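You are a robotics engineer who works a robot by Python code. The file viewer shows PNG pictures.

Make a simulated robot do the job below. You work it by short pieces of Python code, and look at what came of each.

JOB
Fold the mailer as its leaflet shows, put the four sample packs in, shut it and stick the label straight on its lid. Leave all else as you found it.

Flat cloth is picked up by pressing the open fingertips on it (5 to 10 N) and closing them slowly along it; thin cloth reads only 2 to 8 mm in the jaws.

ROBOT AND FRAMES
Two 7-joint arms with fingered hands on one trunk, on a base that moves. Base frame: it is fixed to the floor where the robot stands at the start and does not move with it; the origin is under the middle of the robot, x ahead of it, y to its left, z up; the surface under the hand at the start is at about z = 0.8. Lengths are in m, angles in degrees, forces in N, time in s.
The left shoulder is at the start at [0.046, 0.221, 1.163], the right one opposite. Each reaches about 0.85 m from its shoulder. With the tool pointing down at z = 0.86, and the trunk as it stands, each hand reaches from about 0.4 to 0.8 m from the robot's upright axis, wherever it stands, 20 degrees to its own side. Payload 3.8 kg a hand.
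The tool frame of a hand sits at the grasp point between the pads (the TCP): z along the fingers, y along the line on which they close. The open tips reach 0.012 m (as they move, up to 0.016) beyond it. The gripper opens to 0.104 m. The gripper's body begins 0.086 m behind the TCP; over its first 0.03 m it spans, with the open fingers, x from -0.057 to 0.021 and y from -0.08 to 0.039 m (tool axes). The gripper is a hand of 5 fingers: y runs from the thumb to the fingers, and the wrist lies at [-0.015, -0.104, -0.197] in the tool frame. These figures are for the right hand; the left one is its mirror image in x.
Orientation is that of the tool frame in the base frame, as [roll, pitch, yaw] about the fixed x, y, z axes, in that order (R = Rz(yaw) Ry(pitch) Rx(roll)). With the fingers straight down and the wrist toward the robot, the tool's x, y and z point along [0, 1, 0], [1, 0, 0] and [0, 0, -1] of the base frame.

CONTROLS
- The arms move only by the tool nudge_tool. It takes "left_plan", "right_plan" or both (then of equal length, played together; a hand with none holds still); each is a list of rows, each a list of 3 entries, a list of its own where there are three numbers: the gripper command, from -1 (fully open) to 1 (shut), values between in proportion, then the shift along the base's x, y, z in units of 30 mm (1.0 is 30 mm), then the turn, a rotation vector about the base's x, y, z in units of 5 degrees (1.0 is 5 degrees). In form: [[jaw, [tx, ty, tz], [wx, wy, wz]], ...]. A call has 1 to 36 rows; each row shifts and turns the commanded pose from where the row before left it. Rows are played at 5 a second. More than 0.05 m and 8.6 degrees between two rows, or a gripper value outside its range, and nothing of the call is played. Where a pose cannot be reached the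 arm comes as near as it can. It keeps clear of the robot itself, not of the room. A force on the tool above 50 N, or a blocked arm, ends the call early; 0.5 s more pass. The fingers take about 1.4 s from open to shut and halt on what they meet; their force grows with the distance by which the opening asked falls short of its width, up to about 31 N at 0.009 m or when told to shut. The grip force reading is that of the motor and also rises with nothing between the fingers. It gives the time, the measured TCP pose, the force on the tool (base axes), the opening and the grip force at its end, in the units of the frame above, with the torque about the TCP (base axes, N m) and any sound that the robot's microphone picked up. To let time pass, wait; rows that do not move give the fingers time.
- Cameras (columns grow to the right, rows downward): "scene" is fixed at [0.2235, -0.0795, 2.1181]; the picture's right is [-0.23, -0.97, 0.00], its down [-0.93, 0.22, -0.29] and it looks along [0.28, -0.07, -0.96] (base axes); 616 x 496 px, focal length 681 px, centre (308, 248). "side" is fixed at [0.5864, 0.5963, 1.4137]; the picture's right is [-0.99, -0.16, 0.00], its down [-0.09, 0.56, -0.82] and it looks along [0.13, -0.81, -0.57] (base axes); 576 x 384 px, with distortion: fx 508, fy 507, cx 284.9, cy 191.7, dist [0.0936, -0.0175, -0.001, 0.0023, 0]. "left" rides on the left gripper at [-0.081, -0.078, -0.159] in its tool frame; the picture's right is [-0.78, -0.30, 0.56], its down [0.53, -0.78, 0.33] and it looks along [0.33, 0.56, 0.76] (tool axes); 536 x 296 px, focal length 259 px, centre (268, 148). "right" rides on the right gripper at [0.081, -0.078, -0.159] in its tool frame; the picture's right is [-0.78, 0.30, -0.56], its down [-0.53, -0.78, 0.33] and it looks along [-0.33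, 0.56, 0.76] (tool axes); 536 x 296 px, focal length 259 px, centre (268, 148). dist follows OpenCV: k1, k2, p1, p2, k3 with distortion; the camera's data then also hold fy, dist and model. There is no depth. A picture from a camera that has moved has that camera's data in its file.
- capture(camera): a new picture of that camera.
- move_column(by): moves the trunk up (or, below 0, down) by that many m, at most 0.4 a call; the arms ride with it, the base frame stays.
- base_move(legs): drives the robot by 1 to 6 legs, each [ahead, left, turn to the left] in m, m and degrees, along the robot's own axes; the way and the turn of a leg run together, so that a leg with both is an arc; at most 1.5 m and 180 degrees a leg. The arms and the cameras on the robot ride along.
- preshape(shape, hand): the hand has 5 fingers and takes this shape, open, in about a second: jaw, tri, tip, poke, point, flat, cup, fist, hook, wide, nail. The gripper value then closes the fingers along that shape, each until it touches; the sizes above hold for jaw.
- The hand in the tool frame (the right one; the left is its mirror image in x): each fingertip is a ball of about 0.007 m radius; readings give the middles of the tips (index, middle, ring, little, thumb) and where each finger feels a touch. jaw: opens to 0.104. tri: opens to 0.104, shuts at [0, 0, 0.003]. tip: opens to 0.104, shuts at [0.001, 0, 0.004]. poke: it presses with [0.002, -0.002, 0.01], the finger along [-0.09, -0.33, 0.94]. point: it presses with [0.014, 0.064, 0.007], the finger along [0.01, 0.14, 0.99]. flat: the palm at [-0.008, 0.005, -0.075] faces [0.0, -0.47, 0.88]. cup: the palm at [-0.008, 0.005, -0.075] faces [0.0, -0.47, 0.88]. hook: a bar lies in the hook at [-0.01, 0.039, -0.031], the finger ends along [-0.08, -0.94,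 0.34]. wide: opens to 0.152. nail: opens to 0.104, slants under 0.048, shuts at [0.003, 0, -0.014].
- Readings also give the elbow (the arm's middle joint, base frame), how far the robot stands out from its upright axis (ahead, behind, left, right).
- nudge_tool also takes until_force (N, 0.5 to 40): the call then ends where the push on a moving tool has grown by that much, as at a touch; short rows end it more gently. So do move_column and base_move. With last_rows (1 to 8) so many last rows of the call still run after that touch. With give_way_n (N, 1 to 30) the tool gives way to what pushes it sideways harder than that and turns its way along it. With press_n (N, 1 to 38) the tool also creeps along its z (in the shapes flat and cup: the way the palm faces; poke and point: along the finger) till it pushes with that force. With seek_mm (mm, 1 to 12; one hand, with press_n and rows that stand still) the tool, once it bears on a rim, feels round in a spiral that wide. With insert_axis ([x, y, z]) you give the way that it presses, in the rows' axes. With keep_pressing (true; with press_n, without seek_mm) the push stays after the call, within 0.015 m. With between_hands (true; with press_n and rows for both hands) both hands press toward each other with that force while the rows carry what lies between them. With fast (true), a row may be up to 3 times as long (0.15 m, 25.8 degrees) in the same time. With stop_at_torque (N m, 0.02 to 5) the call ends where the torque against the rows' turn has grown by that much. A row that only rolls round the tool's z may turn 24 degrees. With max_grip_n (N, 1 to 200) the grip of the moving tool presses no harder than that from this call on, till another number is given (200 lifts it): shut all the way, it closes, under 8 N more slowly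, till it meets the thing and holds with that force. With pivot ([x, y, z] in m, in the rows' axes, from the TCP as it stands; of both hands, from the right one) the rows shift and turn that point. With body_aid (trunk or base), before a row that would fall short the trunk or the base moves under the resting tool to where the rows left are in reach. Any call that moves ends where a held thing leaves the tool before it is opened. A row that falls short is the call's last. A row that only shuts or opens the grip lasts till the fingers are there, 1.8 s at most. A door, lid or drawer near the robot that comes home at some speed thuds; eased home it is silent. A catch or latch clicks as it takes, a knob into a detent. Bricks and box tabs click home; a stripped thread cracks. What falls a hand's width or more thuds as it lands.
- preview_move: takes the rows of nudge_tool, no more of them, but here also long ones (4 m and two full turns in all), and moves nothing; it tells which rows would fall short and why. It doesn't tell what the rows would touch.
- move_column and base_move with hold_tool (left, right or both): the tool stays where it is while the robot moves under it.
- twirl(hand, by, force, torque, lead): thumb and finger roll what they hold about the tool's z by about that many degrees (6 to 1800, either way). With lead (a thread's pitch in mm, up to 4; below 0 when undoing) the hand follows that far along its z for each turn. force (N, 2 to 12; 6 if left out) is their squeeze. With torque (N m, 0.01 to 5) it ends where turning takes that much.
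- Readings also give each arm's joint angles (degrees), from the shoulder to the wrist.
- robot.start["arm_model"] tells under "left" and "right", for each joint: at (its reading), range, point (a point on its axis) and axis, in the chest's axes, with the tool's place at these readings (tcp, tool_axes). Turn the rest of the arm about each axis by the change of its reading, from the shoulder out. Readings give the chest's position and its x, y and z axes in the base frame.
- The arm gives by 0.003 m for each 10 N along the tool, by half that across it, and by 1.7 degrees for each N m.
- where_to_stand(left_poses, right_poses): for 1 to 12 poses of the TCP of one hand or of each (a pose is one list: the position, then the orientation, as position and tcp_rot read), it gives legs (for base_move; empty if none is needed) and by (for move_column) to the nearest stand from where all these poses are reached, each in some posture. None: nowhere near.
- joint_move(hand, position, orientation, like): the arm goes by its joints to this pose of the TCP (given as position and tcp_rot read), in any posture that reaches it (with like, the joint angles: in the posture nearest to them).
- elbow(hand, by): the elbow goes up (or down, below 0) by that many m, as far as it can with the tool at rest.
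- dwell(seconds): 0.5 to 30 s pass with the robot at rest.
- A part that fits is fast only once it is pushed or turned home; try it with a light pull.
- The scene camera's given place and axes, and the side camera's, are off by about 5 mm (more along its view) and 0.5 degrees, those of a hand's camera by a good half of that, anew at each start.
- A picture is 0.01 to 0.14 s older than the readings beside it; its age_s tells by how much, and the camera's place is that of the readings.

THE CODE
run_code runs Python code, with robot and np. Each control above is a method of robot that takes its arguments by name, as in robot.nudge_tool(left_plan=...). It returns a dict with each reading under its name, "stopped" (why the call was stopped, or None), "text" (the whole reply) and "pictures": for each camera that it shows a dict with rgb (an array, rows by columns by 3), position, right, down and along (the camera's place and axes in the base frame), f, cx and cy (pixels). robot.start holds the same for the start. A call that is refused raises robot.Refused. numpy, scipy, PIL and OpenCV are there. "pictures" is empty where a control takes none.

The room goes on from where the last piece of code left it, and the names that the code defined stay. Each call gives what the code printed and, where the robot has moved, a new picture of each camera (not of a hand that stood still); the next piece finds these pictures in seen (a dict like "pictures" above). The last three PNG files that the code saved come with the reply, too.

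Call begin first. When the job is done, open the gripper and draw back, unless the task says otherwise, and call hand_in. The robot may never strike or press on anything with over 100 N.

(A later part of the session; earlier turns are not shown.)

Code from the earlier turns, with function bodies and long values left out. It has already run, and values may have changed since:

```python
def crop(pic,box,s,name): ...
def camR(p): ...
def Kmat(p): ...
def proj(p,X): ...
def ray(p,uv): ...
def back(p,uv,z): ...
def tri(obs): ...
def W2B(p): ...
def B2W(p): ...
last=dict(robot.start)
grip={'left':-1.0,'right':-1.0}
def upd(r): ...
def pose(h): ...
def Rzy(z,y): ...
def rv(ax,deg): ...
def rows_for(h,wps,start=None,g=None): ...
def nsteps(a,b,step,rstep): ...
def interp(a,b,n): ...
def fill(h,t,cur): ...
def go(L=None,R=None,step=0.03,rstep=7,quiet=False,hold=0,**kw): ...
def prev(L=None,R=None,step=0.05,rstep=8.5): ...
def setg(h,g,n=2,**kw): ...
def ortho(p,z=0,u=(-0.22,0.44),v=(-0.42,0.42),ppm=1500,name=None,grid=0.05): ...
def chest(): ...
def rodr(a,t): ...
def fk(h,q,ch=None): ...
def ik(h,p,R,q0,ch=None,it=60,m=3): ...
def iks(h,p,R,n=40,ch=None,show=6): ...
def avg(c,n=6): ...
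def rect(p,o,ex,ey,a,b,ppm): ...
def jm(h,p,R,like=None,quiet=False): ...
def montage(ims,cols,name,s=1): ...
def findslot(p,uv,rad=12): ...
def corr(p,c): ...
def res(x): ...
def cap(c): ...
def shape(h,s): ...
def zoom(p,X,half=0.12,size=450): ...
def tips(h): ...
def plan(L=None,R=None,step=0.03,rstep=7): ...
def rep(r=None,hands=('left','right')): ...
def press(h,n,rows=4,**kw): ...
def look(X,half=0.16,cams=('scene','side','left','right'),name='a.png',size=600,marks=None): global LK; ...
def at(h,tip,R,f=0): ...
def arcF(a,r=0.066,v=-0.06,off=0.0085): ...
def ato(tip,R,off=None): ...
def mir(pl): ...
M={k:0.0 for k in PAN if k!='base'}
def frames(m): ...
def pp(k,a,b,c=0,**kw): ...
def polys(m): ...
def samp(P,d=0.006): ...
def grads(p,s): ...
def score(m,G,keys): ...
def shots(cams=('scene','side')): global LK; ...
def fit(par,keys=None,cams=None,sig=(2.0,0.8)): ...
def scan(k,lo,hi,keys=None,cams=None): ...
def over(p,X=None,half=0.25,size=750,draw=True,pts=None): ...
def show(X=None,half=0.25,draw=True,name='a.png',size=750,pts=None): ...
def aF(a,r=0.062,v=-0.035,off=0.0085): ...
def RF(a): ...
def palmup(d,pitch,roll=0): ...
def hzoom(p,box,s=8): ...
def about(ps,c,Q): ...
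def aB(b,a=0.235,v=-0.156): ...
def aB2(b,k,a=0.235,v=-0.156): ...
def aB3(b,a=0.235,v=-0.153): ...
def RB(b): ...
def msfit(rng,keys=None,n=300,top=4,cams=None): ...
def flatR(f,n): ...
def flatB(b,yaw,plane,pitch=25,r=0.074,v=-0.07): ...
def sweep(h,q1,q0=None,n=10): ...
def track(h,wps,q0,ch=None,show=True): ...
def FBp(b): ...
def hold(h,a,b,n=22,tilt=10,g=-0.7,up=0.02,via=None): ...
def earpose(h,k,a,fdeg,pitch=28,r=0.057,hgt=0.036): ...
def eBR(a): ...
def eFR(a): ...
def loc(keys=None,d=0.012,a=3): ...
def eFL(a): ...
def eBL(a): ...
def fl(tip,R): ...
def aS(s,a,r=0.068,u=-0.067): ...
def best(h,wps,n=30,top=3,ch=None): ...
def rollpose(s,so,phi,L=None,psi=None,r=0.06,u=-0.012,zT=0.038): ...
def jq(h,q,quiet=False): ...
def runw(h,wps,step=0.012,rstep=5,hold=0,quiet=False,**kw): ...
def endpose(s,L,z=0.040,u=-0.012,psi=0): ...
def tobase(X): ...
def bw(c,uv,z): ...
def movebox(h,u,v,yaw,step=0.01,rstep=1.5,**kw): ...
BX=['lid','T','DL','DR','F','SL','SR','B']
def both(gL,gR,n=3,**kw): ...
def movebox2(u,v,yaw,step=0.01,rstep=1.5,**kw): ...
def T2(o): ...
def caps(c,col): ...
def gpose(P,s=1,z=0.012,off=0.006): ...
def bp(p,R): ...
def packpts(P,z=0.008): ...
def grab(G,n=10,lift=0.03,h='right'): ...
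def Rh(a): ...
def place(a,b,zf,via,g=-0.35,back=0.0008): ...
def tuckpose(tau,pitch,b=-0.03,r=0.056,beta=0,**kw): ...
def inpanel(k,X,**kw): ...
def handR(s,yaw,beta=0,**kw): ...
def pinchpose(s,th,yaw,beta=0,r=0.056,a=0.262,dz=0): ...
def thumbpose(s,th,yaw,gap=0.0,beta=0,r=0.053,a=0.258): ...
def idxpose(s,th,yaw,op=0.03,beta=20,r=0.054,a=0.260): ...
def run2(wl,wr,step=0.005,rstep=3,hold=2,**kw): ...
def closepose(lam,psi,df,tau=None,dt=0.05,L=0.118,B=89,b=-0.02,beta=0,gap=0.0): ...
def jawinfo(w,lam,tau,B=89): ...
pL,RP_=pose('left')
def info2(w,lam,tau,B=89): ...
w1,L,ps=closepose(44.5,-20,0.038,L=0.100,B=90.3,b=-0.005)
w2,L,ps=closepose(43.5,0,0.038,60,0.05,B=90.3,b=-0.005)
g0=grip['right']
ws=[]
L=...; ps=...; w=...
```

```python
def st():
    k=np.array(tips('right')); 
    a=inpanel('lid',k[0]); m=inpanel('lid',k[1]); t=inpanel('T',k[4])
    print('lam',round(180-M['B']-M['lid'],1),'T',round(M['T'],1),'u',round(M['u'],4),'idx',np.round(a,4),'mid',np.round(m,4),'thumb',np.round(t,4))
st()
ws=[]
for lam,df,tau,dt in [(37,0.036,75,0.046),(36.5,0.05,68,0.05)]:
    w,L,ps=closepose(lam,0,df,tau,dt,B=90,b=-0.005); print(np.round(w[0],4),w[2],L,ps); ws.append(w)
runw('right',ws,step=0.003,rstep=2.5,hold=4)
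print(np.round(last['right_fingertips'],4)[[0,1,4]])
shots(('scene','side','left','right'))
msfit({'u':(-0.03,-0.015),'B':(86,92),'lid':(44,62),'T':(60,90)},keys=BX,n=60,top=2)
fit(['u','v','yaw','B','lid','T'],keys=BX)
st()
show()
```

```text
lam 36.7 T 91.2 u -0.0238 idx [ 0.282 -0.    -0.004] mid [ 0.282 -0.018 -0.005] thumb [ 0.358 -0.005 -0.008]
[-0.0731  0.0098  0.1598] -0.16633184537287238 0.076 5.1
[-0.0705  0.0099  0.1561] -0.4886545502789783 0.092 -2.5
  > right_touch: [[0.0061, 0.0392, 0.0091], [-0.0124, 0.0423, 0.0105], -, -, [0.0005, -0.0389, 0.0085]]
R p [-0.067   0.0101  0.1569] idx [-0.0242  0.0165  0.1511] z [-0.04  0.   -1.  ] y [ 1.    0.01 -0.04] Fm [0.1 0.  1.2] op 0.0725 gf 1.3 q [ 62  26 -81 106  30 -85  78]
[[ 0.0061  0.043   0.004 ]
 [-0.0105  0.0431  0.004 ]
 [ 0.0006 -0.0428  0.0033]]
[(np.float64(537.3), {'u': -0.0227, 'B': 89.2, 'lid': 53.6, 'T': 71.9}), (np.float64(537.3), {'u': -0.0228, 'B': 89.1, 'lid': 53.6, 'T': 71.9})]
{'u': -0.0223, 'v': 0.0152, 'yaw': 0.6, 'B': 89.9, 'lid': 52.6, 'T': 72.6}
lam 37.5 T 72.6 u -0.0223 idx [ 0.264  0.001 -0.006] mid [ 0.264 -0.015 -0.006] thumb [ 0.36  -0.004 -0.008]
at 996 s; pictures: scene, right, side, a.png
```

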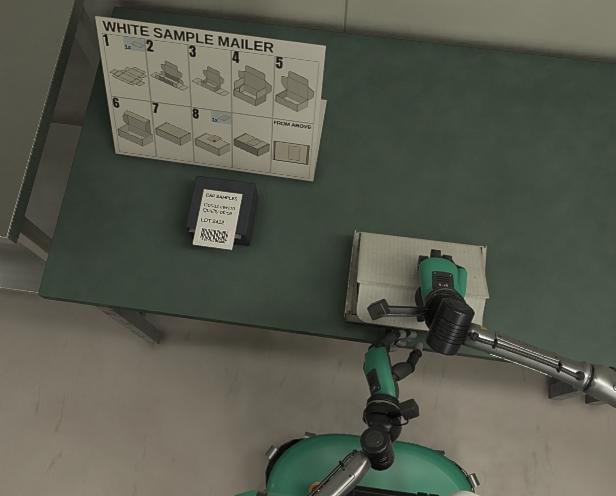

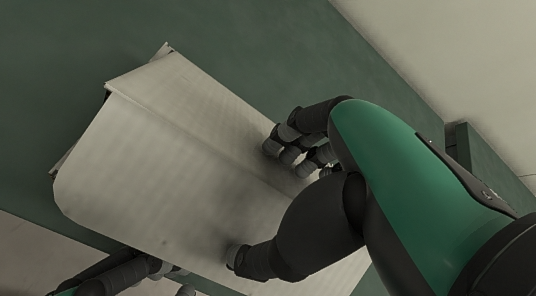

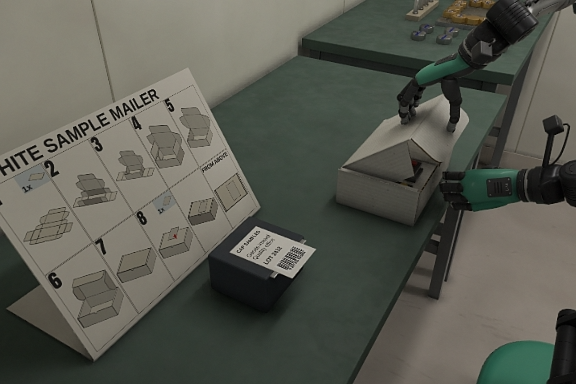

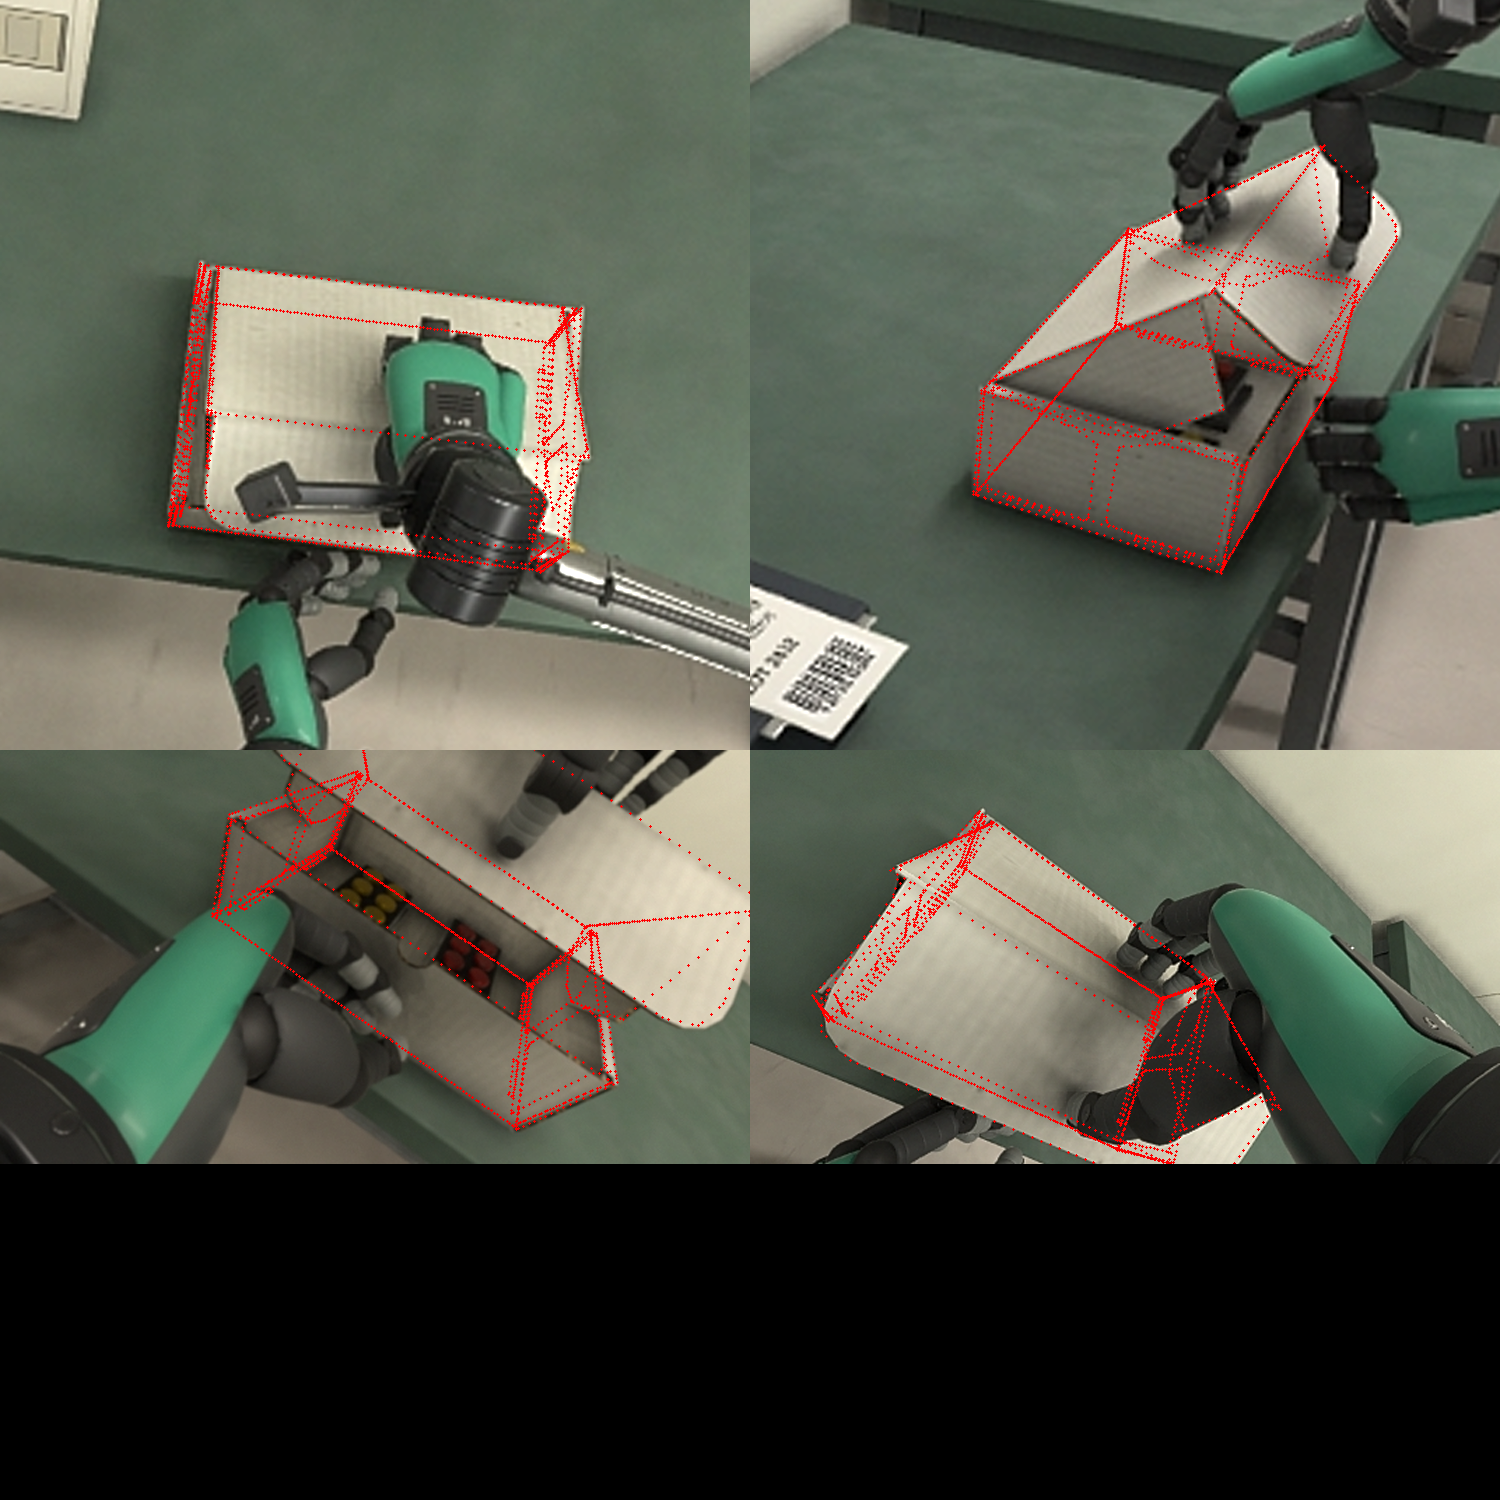

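```python
ws=[]
for lam,df,tau,dt,g in [(36.2,0.048,83,0.047,-0.28),(35,0.047,94,0.046,-0.14),(34,0.0465,104,0.0455,0.0)]:
    w,L,ps=closepose(lam,0,df,tau,dt,B=90,b=-0.005); print(np.round(w[0],4),w[2],L,ps); ws.append((w[0]+w[1][:,2]*0.001,w[1],g))
runw('right',ws,step=0.003,rstep=3,hold=4)
print(np.round(last['right_fingertips'],4)[[0,1,4]])
shots(('scene','side','left','right'))
msfit({'u':(-0.03,-0.012),'B':(86,92),'lid':(48,64),'T':(85,120)},keys=BX,n=80,top=2)
fit(['u','v','yaw','B','lid','T'],keys=BX)
st()
show()
```

```text
[-0.0663  0.0098  0.1514] -0.2964999612928463 0.082 4.8
[-0.0651  0.0098  0.1461] -0.1704304964300507 0.076 11.4
[-0.0633  0.0098  0.1419] -0.058489836359241654 0.07 17.4
  > right_touch: [[0.0057, 0.029, 0.0082], [-0.0109, 0.0292, 0.0077], -, -, [0.0, -0.0291, 0.0072]]
R p [-0.0635  0.009   0.1405] idx [-0.0309  0.0155  0.1467] z [ 0.3  -0.   -0.96] y [0.96 0.01 0.3 ] Fm [-0.8  0.   1.4] op 0.051 gf 1.9 q [ 59  28 -91 111   3 -83  90]
[[ 0.0062  0.033   0.0037]
 [-0.0108  0.0332  0.0048]
 [-0.0003 -0.0348  0.0037]]
[(np.float64(545.1), {'u': -0.0161, 'B': 89.7, 'lid': 58.1, 'T': 94.7}), (np.float64(538.7), {'u': -0.0161, 'B': 89.6, 'lid': 58.4, 'T': 88.8})]
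{'u': -0.0158, 'v': 0.0152, 'yaw': 0.7, 'B': 89.9, 'lid': 57.8, 'T': 94.7}
lam 32.3 T 94.7 u -0.0158 idx [ 0.272  0.001 -0.005] mid [ 0.271 -0.016 -0.005] thumb [ 0.358 -0.006 -0.007]
at 999 s; pictures: scene, right, side, a.png
```

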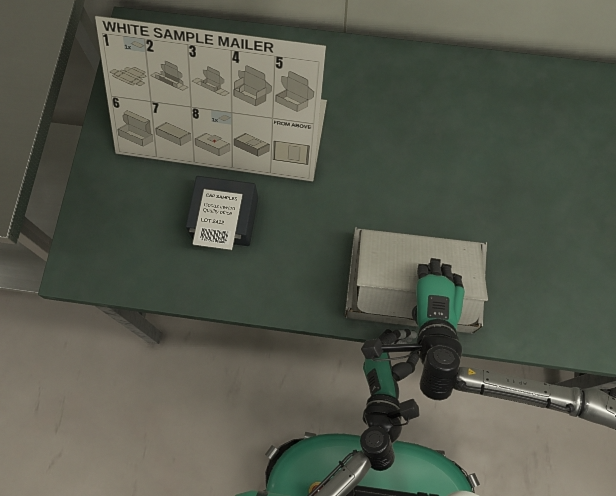

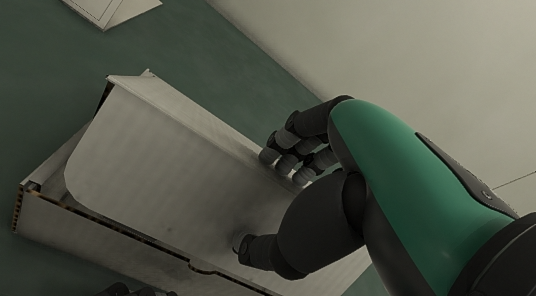

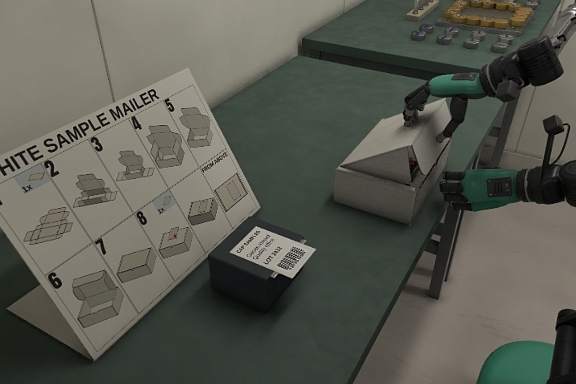

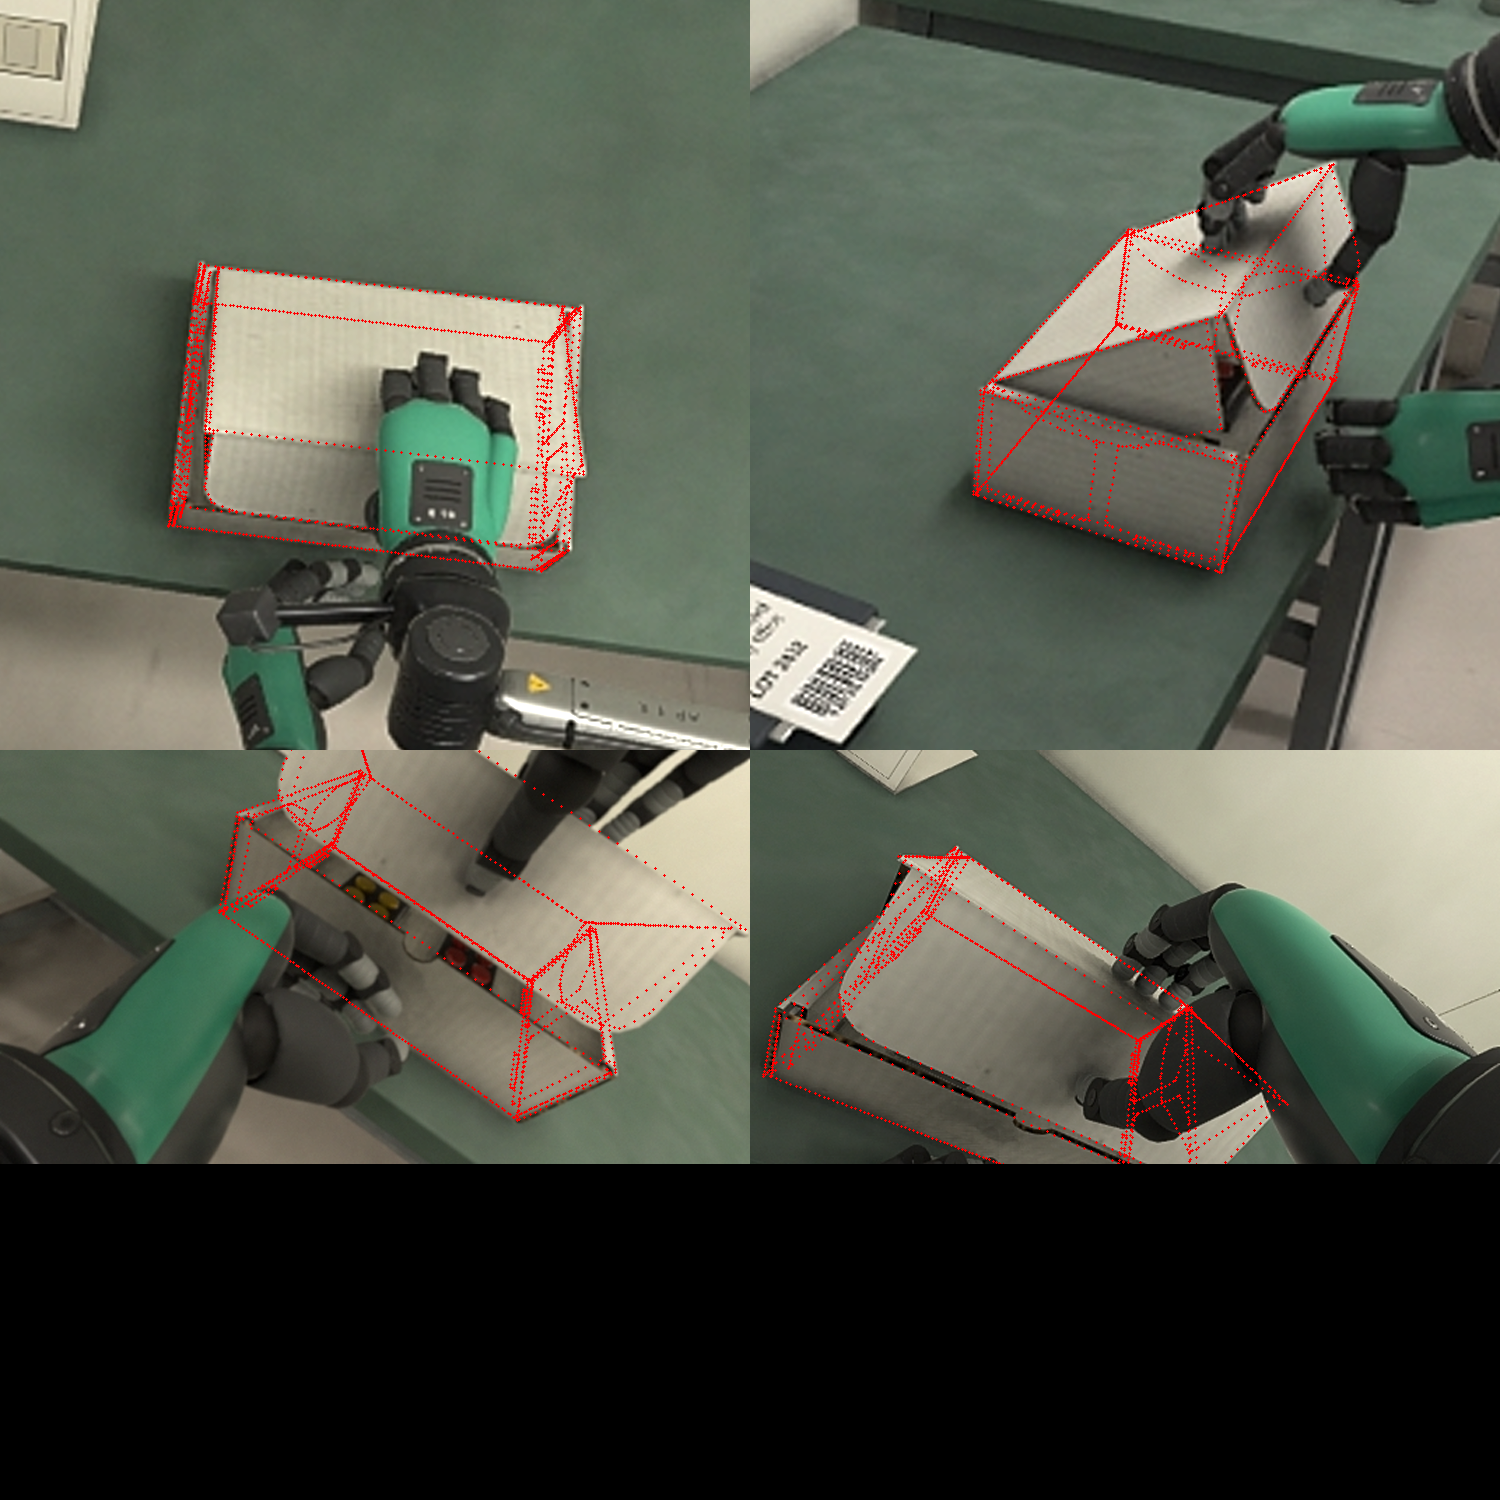

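```python
def cp(lam,df,tau,dt,dg=0.0,dz=0.001):
    w,L,ps=closepose(lam,0,df,tau,dt,B=90,b=-0.003)
    g=1-(L-0.002-0.0145)/0.052+dg
    return (w[0]+w[1][:,2]*dz,w[1],float(np.clip(g,-1,1)))
ws=[cp(35,0.045,80,0.052,-0.03,0),cp(38,0.05,66,0.065,-0.05,0)]
print([(np.round(w[0],4),round(w[2],2)) for w in ws])
runw('right',ws,step=0.003,rstep=2.5,hold=4)
print(np.round(last['right_fingertips'],4)[[0,1,4]])
shots(('scene','side','left','right'))
msfit({'u':(-0.022,-0.010),'B':(87,92),'lid':(46,58),'T':(60,85)},keys=BX,n=60,top=2)
fit(['u','v','yaw','B','lid','T'],keys=BX)
st()
show()
```

```text
[(array([-0.0652,  0.0115,  0.1489]), -0.35), (array([-0.0677,  0.0115,  0.1567]), -0.77)]
  > right_touch: [[0.0054, 0.0487, 0.0079], [-0.011, 0.0506, 0.009], -, -, -]
R p [-0.0685  0.0118  0.1575] idx [-0.016   0.0181  0.153 ] z [-0.01  0.   -1.  ] y [ 1.    0.01 -0.01] Fm [0.5 0.3 0.5] op 0.0922 gf 0.0 q [ 63  27 -82 107  28 -84  79]
[[ 0.0056  0.0526  0.004 ]
 [-0.0117  0.0532  0.0045]
 [ 0.0005 -0.0539  0.0027]]
[(np.float64(541.5), {'u': -0.016, 'B': 89.8, 'lid': 50.8, 'T': 70.1}), (np.float64(541.2), {'u': -0.0158, 'B': 90.0, 'lid': 50.6, 'T': 70.1})]
{'u': -0.0157, 'v': 0.0154, 'yaw': 0.8, 'B': 90.0, 'lid': 50.6, 'T': 70.2}
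lam 39.4 T 70.2 u -0.0157 idx [ 0.264  0.003 -0.005] mid [ 0.263 -0.015 -0.005] thumb [ 0.381 -0.002 -0.013]
at 1001 s; pictures: scene, right, side, a.png
```

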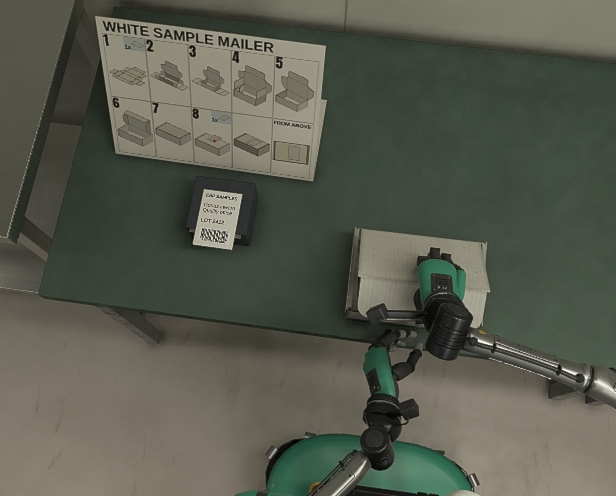

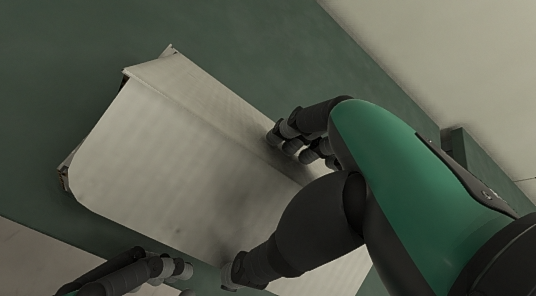

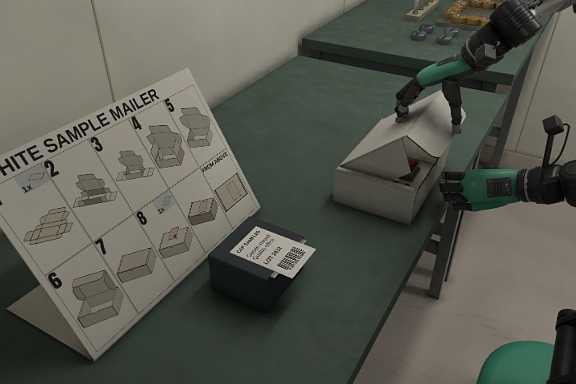

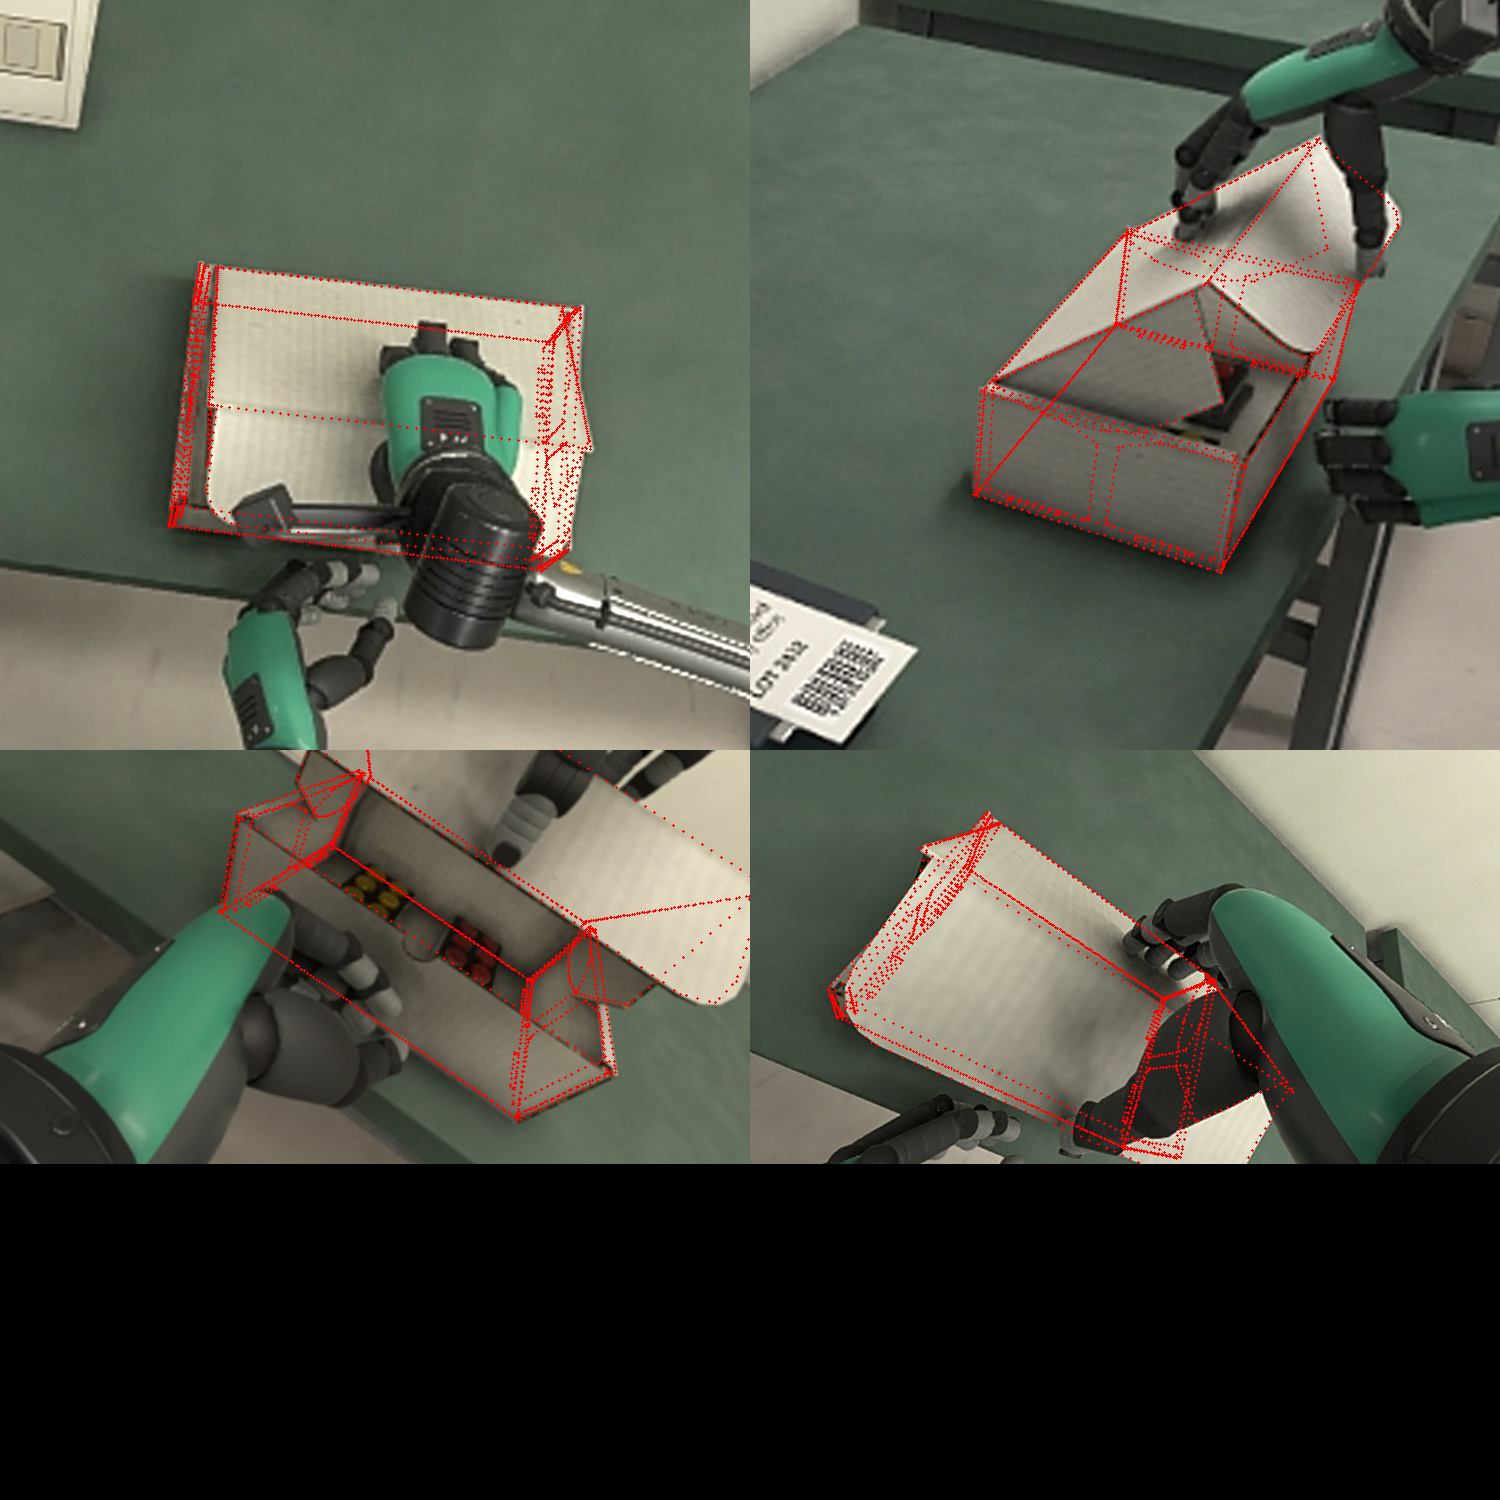

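```python
def cp2(lam,df,tau,dt,cf=-0.0045,ct=-0.0065,b=-0.003,dL=0.001,B=90):
    kw=dict(B=B,lid=180-B-lam,T=tau)
    F=pp('lid',0.3125-df,b,cf,**kw); T=pp('T',0.3125+dt,b,ct,**kw)
    y=F-T; L=np.linalg.norm(y); y/=L
    x=rv((0,0,1),M['yaw'])@np.array([0,1.,0]); x-=y*(x@y); x/=np.linalg.norm(x)
    z=np.cross(x,y); R=np.column_stack([x,y,z])
    p=(F+T)/2-z*0.0035
    g=1-(L-dL-0.0148)/0.052
    return (p,R,float(np.clip(g,-1,1)))
ws=[cp2(38.5,0.049,75,0.066),cp2(36.3,0.048,87,0.063),cp2(34.3,0.047,96,0.060),cp2(32.5,0.046,104,0.057)]
print([(np.round(w[0],4),np.round(w[1][:,2],2),round(w[2],2)) for w in ws])
runw('right',ws,step=0.003,rstep=2.5,hold=4)
print(np.round(last['right_fingertips'],4)[[0,1,4]])
shots(('scene','side','left','right'))
msfit({'u':(-0.02,-0.005),'B':(86,92),'lid':(52,64),'T':(90,115)},keys=BX,n=80,top=2)
fit(['u','v','yaw','B','lid','T'],keys=BX)
st()
show()
```

```text
[(array([-0.0665,  0.0117,  0.1508]), array([ 0.07,  0.  , -1.  ]), -0.59), (array([-0.0646,  0.0117,  0.1418]), array([ 0.22,  0.  , -0.97]), -0.4), (array([-0.0627,  0.0117,  0.1357]), array([ 0.34,  0.  , -0.94]), -0.24), (array([-0.0608,  0.0118,  0.1313]), array([ 0.43,  0.01, -0.9 ]), -0.09)]
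  > right_touch: [[0.0069, 0.0333, 0.0073], [-0.0116, 0.0326, 0.0072], -, -, [0.0001, -0.0324, 0.0078]]
R p [-0.0599  0.0118  0.13  ] idx [-0.0251  0.0185  0.1416] z [ 0.43  0.01 -0.9 ] y [0.9  0.01 0.43] Fm [-0.7 -0.2  1.8] op 0.0608 gf 5.4 q [ 57  27 -95 110 -10 -83  96]
[[ 0.0062  0.0365  0.0046]
 [-0.0115  0.0381  0.0039]
 [ 0.0005 -0.0379  0.0028]]
[(np.float64(492.7), {'u': -0.0141, 'B': 90.0, 'lid': 58.3, 'T': 102.4}), (np.float64(492.1), {'u': -0.0145, 'B': 89.7, 'lid': 58.5, 'T': 102.3})]
{'u': -0.0144, 'v': 0.0151, 'yaw': 0.8, 'B': 89.8, 'lid': 58.5, 'T': 102.4}
lam 31.7 T 102.4 u -0.0144 idx [ 0.265  0.004 -0.004] mid [ 0.265 -0.014 -0.006] thumb [ 0.37  -0.002 -0.007]
at 1005 s; pictures: scene, right, side, a.png
```

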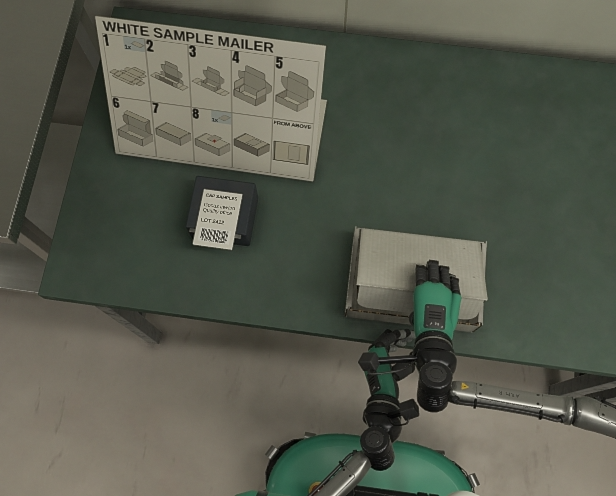

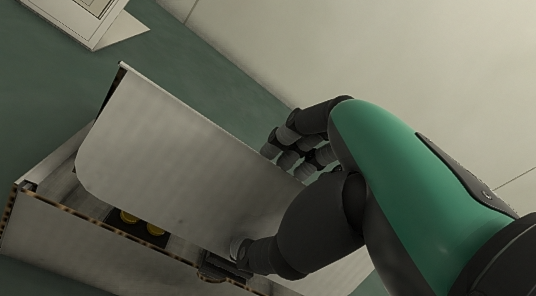

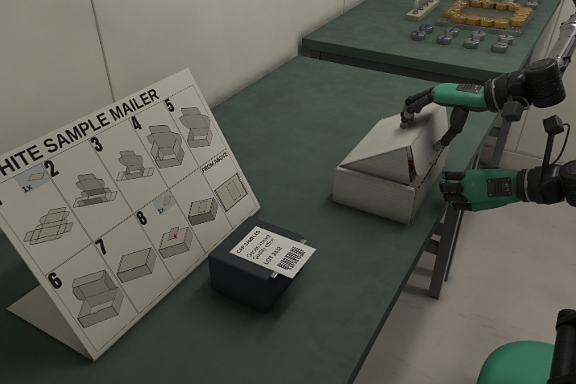

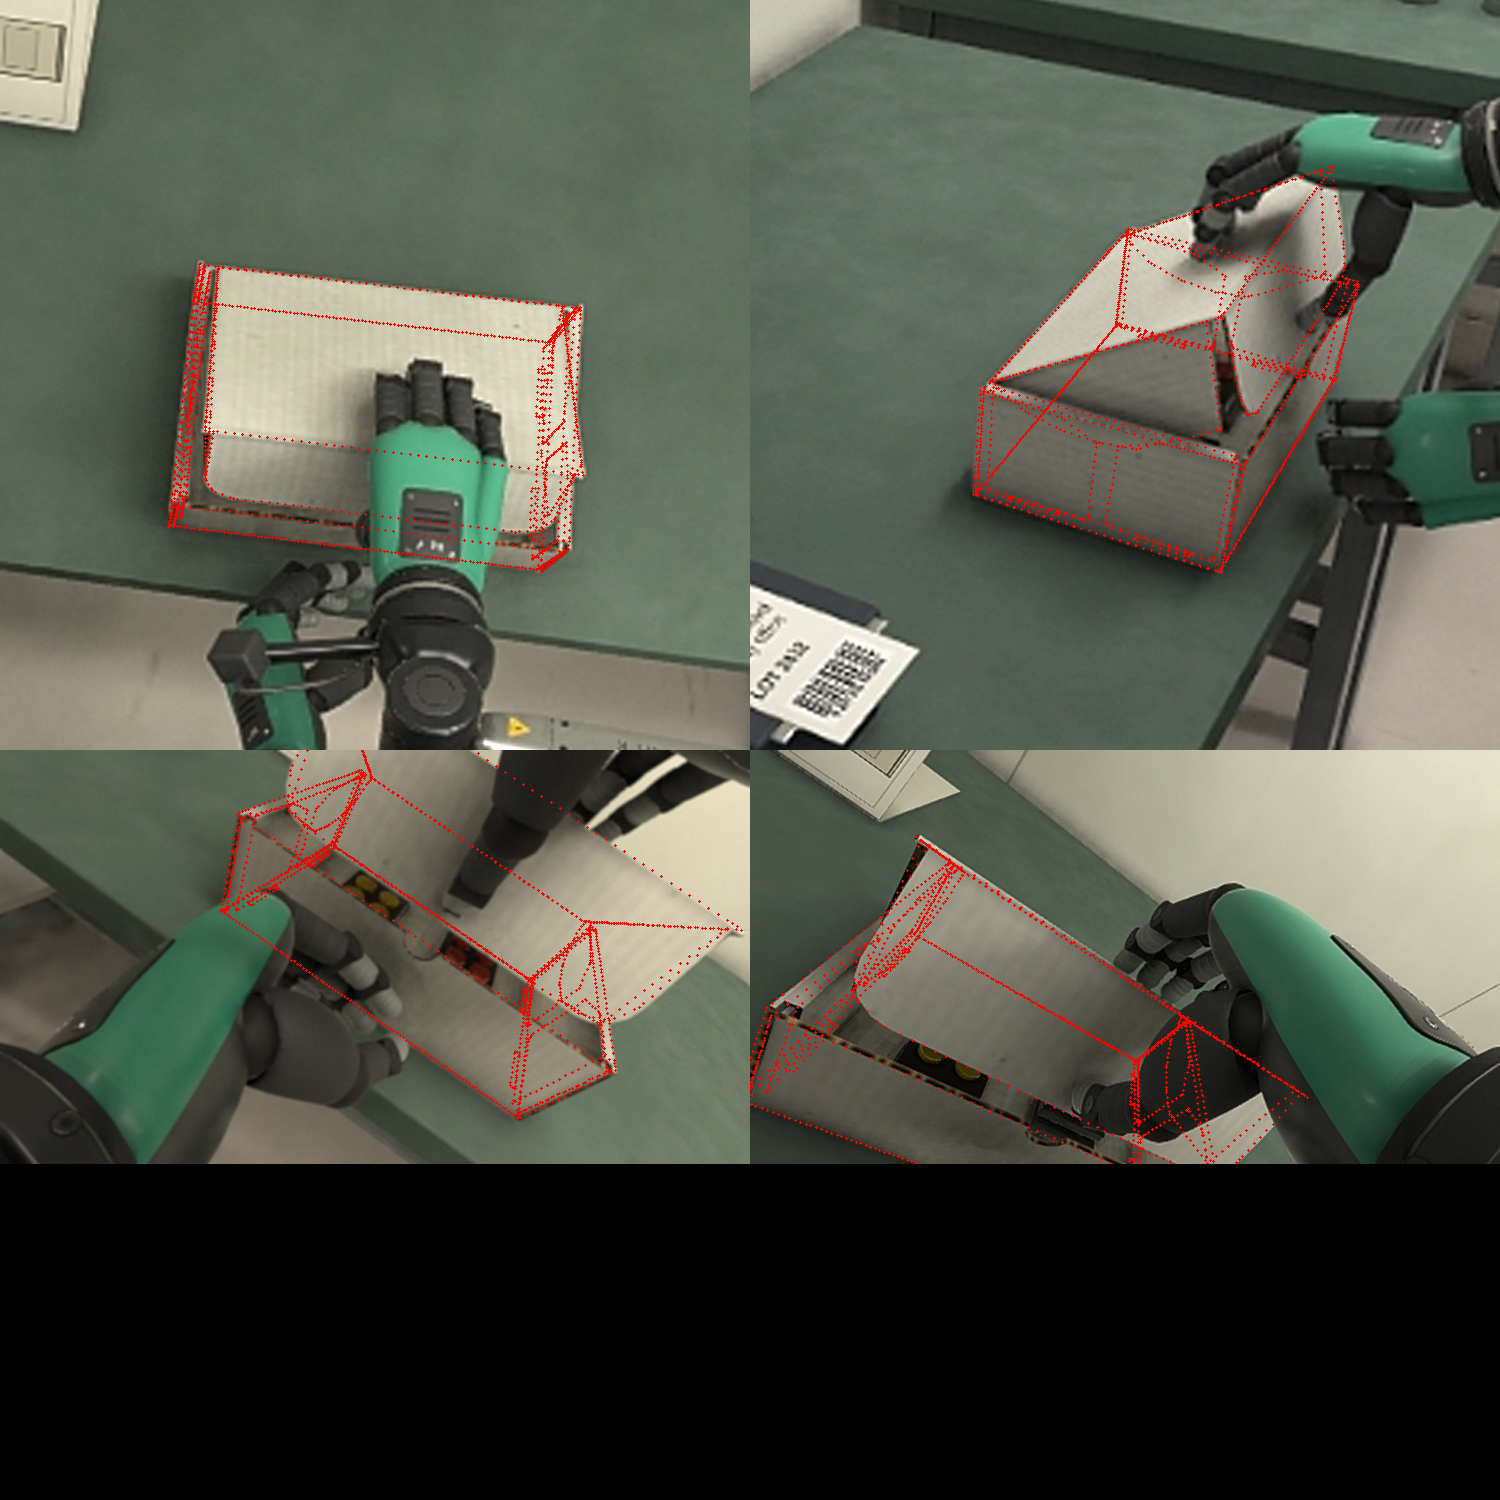

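```python
go(L=(np.array([-0.150,0.05,0.048]),RP_),step=0.015,quiet=True)
go(L=(np.array([-0.165,0.15,0.048]),RP_),step=0.02,hold=1)
shots(('scene','side','left','right'))
fit(['u','v','yaw','B','lid','T','F'],keys=BX)
st()
for lam in [31.7,28,26,24]:
    print(lam,[np.round(inpanel('F',pp('T',0.385,0,0,lid=180-M['B']-lam,T=t)),4) for t in (102.4,106)])
print(pp('F',-0.158,0,0))
show()
```

```text
> right_touch: [[0.0055, 0.0309, 0.0073], [-0.0114, 0.0314, 0.0079], -, -, [0.0007, -0.0333, 0.0078]]
L p [-0.1661  0.1498  0.0487] idx [-0.154   0.153   0.0532] z [ 0.62 -0.62 -0.48] y [ 0.71  0.71 -0.  ] F [ 0.  -0.1 -0.3] op 0.0081 gf 0.1 q [-31  33 -24 116 117  29 -23]
{'u': -0.0126, 'v': 0.0155, 'yaw': 0.9, 'B': 90.6, 'lid': 58.4, 'T': 102.6, 'F': 86.5}
lam 30.9 T 102.6 u -0.0126 idx [ 0.267  0.004 -0.005] mid [ 0.267 -0.014 -0.006] thumb [ 0.366 -0.003 -0.006]
31.7 [array([-0.171, -0.   ,  0.007]), array([-0.169, -0.   ,  0.012])]
28 [array([-0.161,  0.   ,  0.006]), array([-0.16 ,  0.   ,  0.011])]
26 [array([-0.155, -0.   ,  0.006]), array([-0.154, -0.   ,  0.01 ])]
24 [array([-0.15 , -0.   ,  0.006]), array([-0.149,  0.   ,  0.01 ])]
[-0.0974  0.0142  0.0809]
at 1009 s; pictures: scene, right, left, side, a.png
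```

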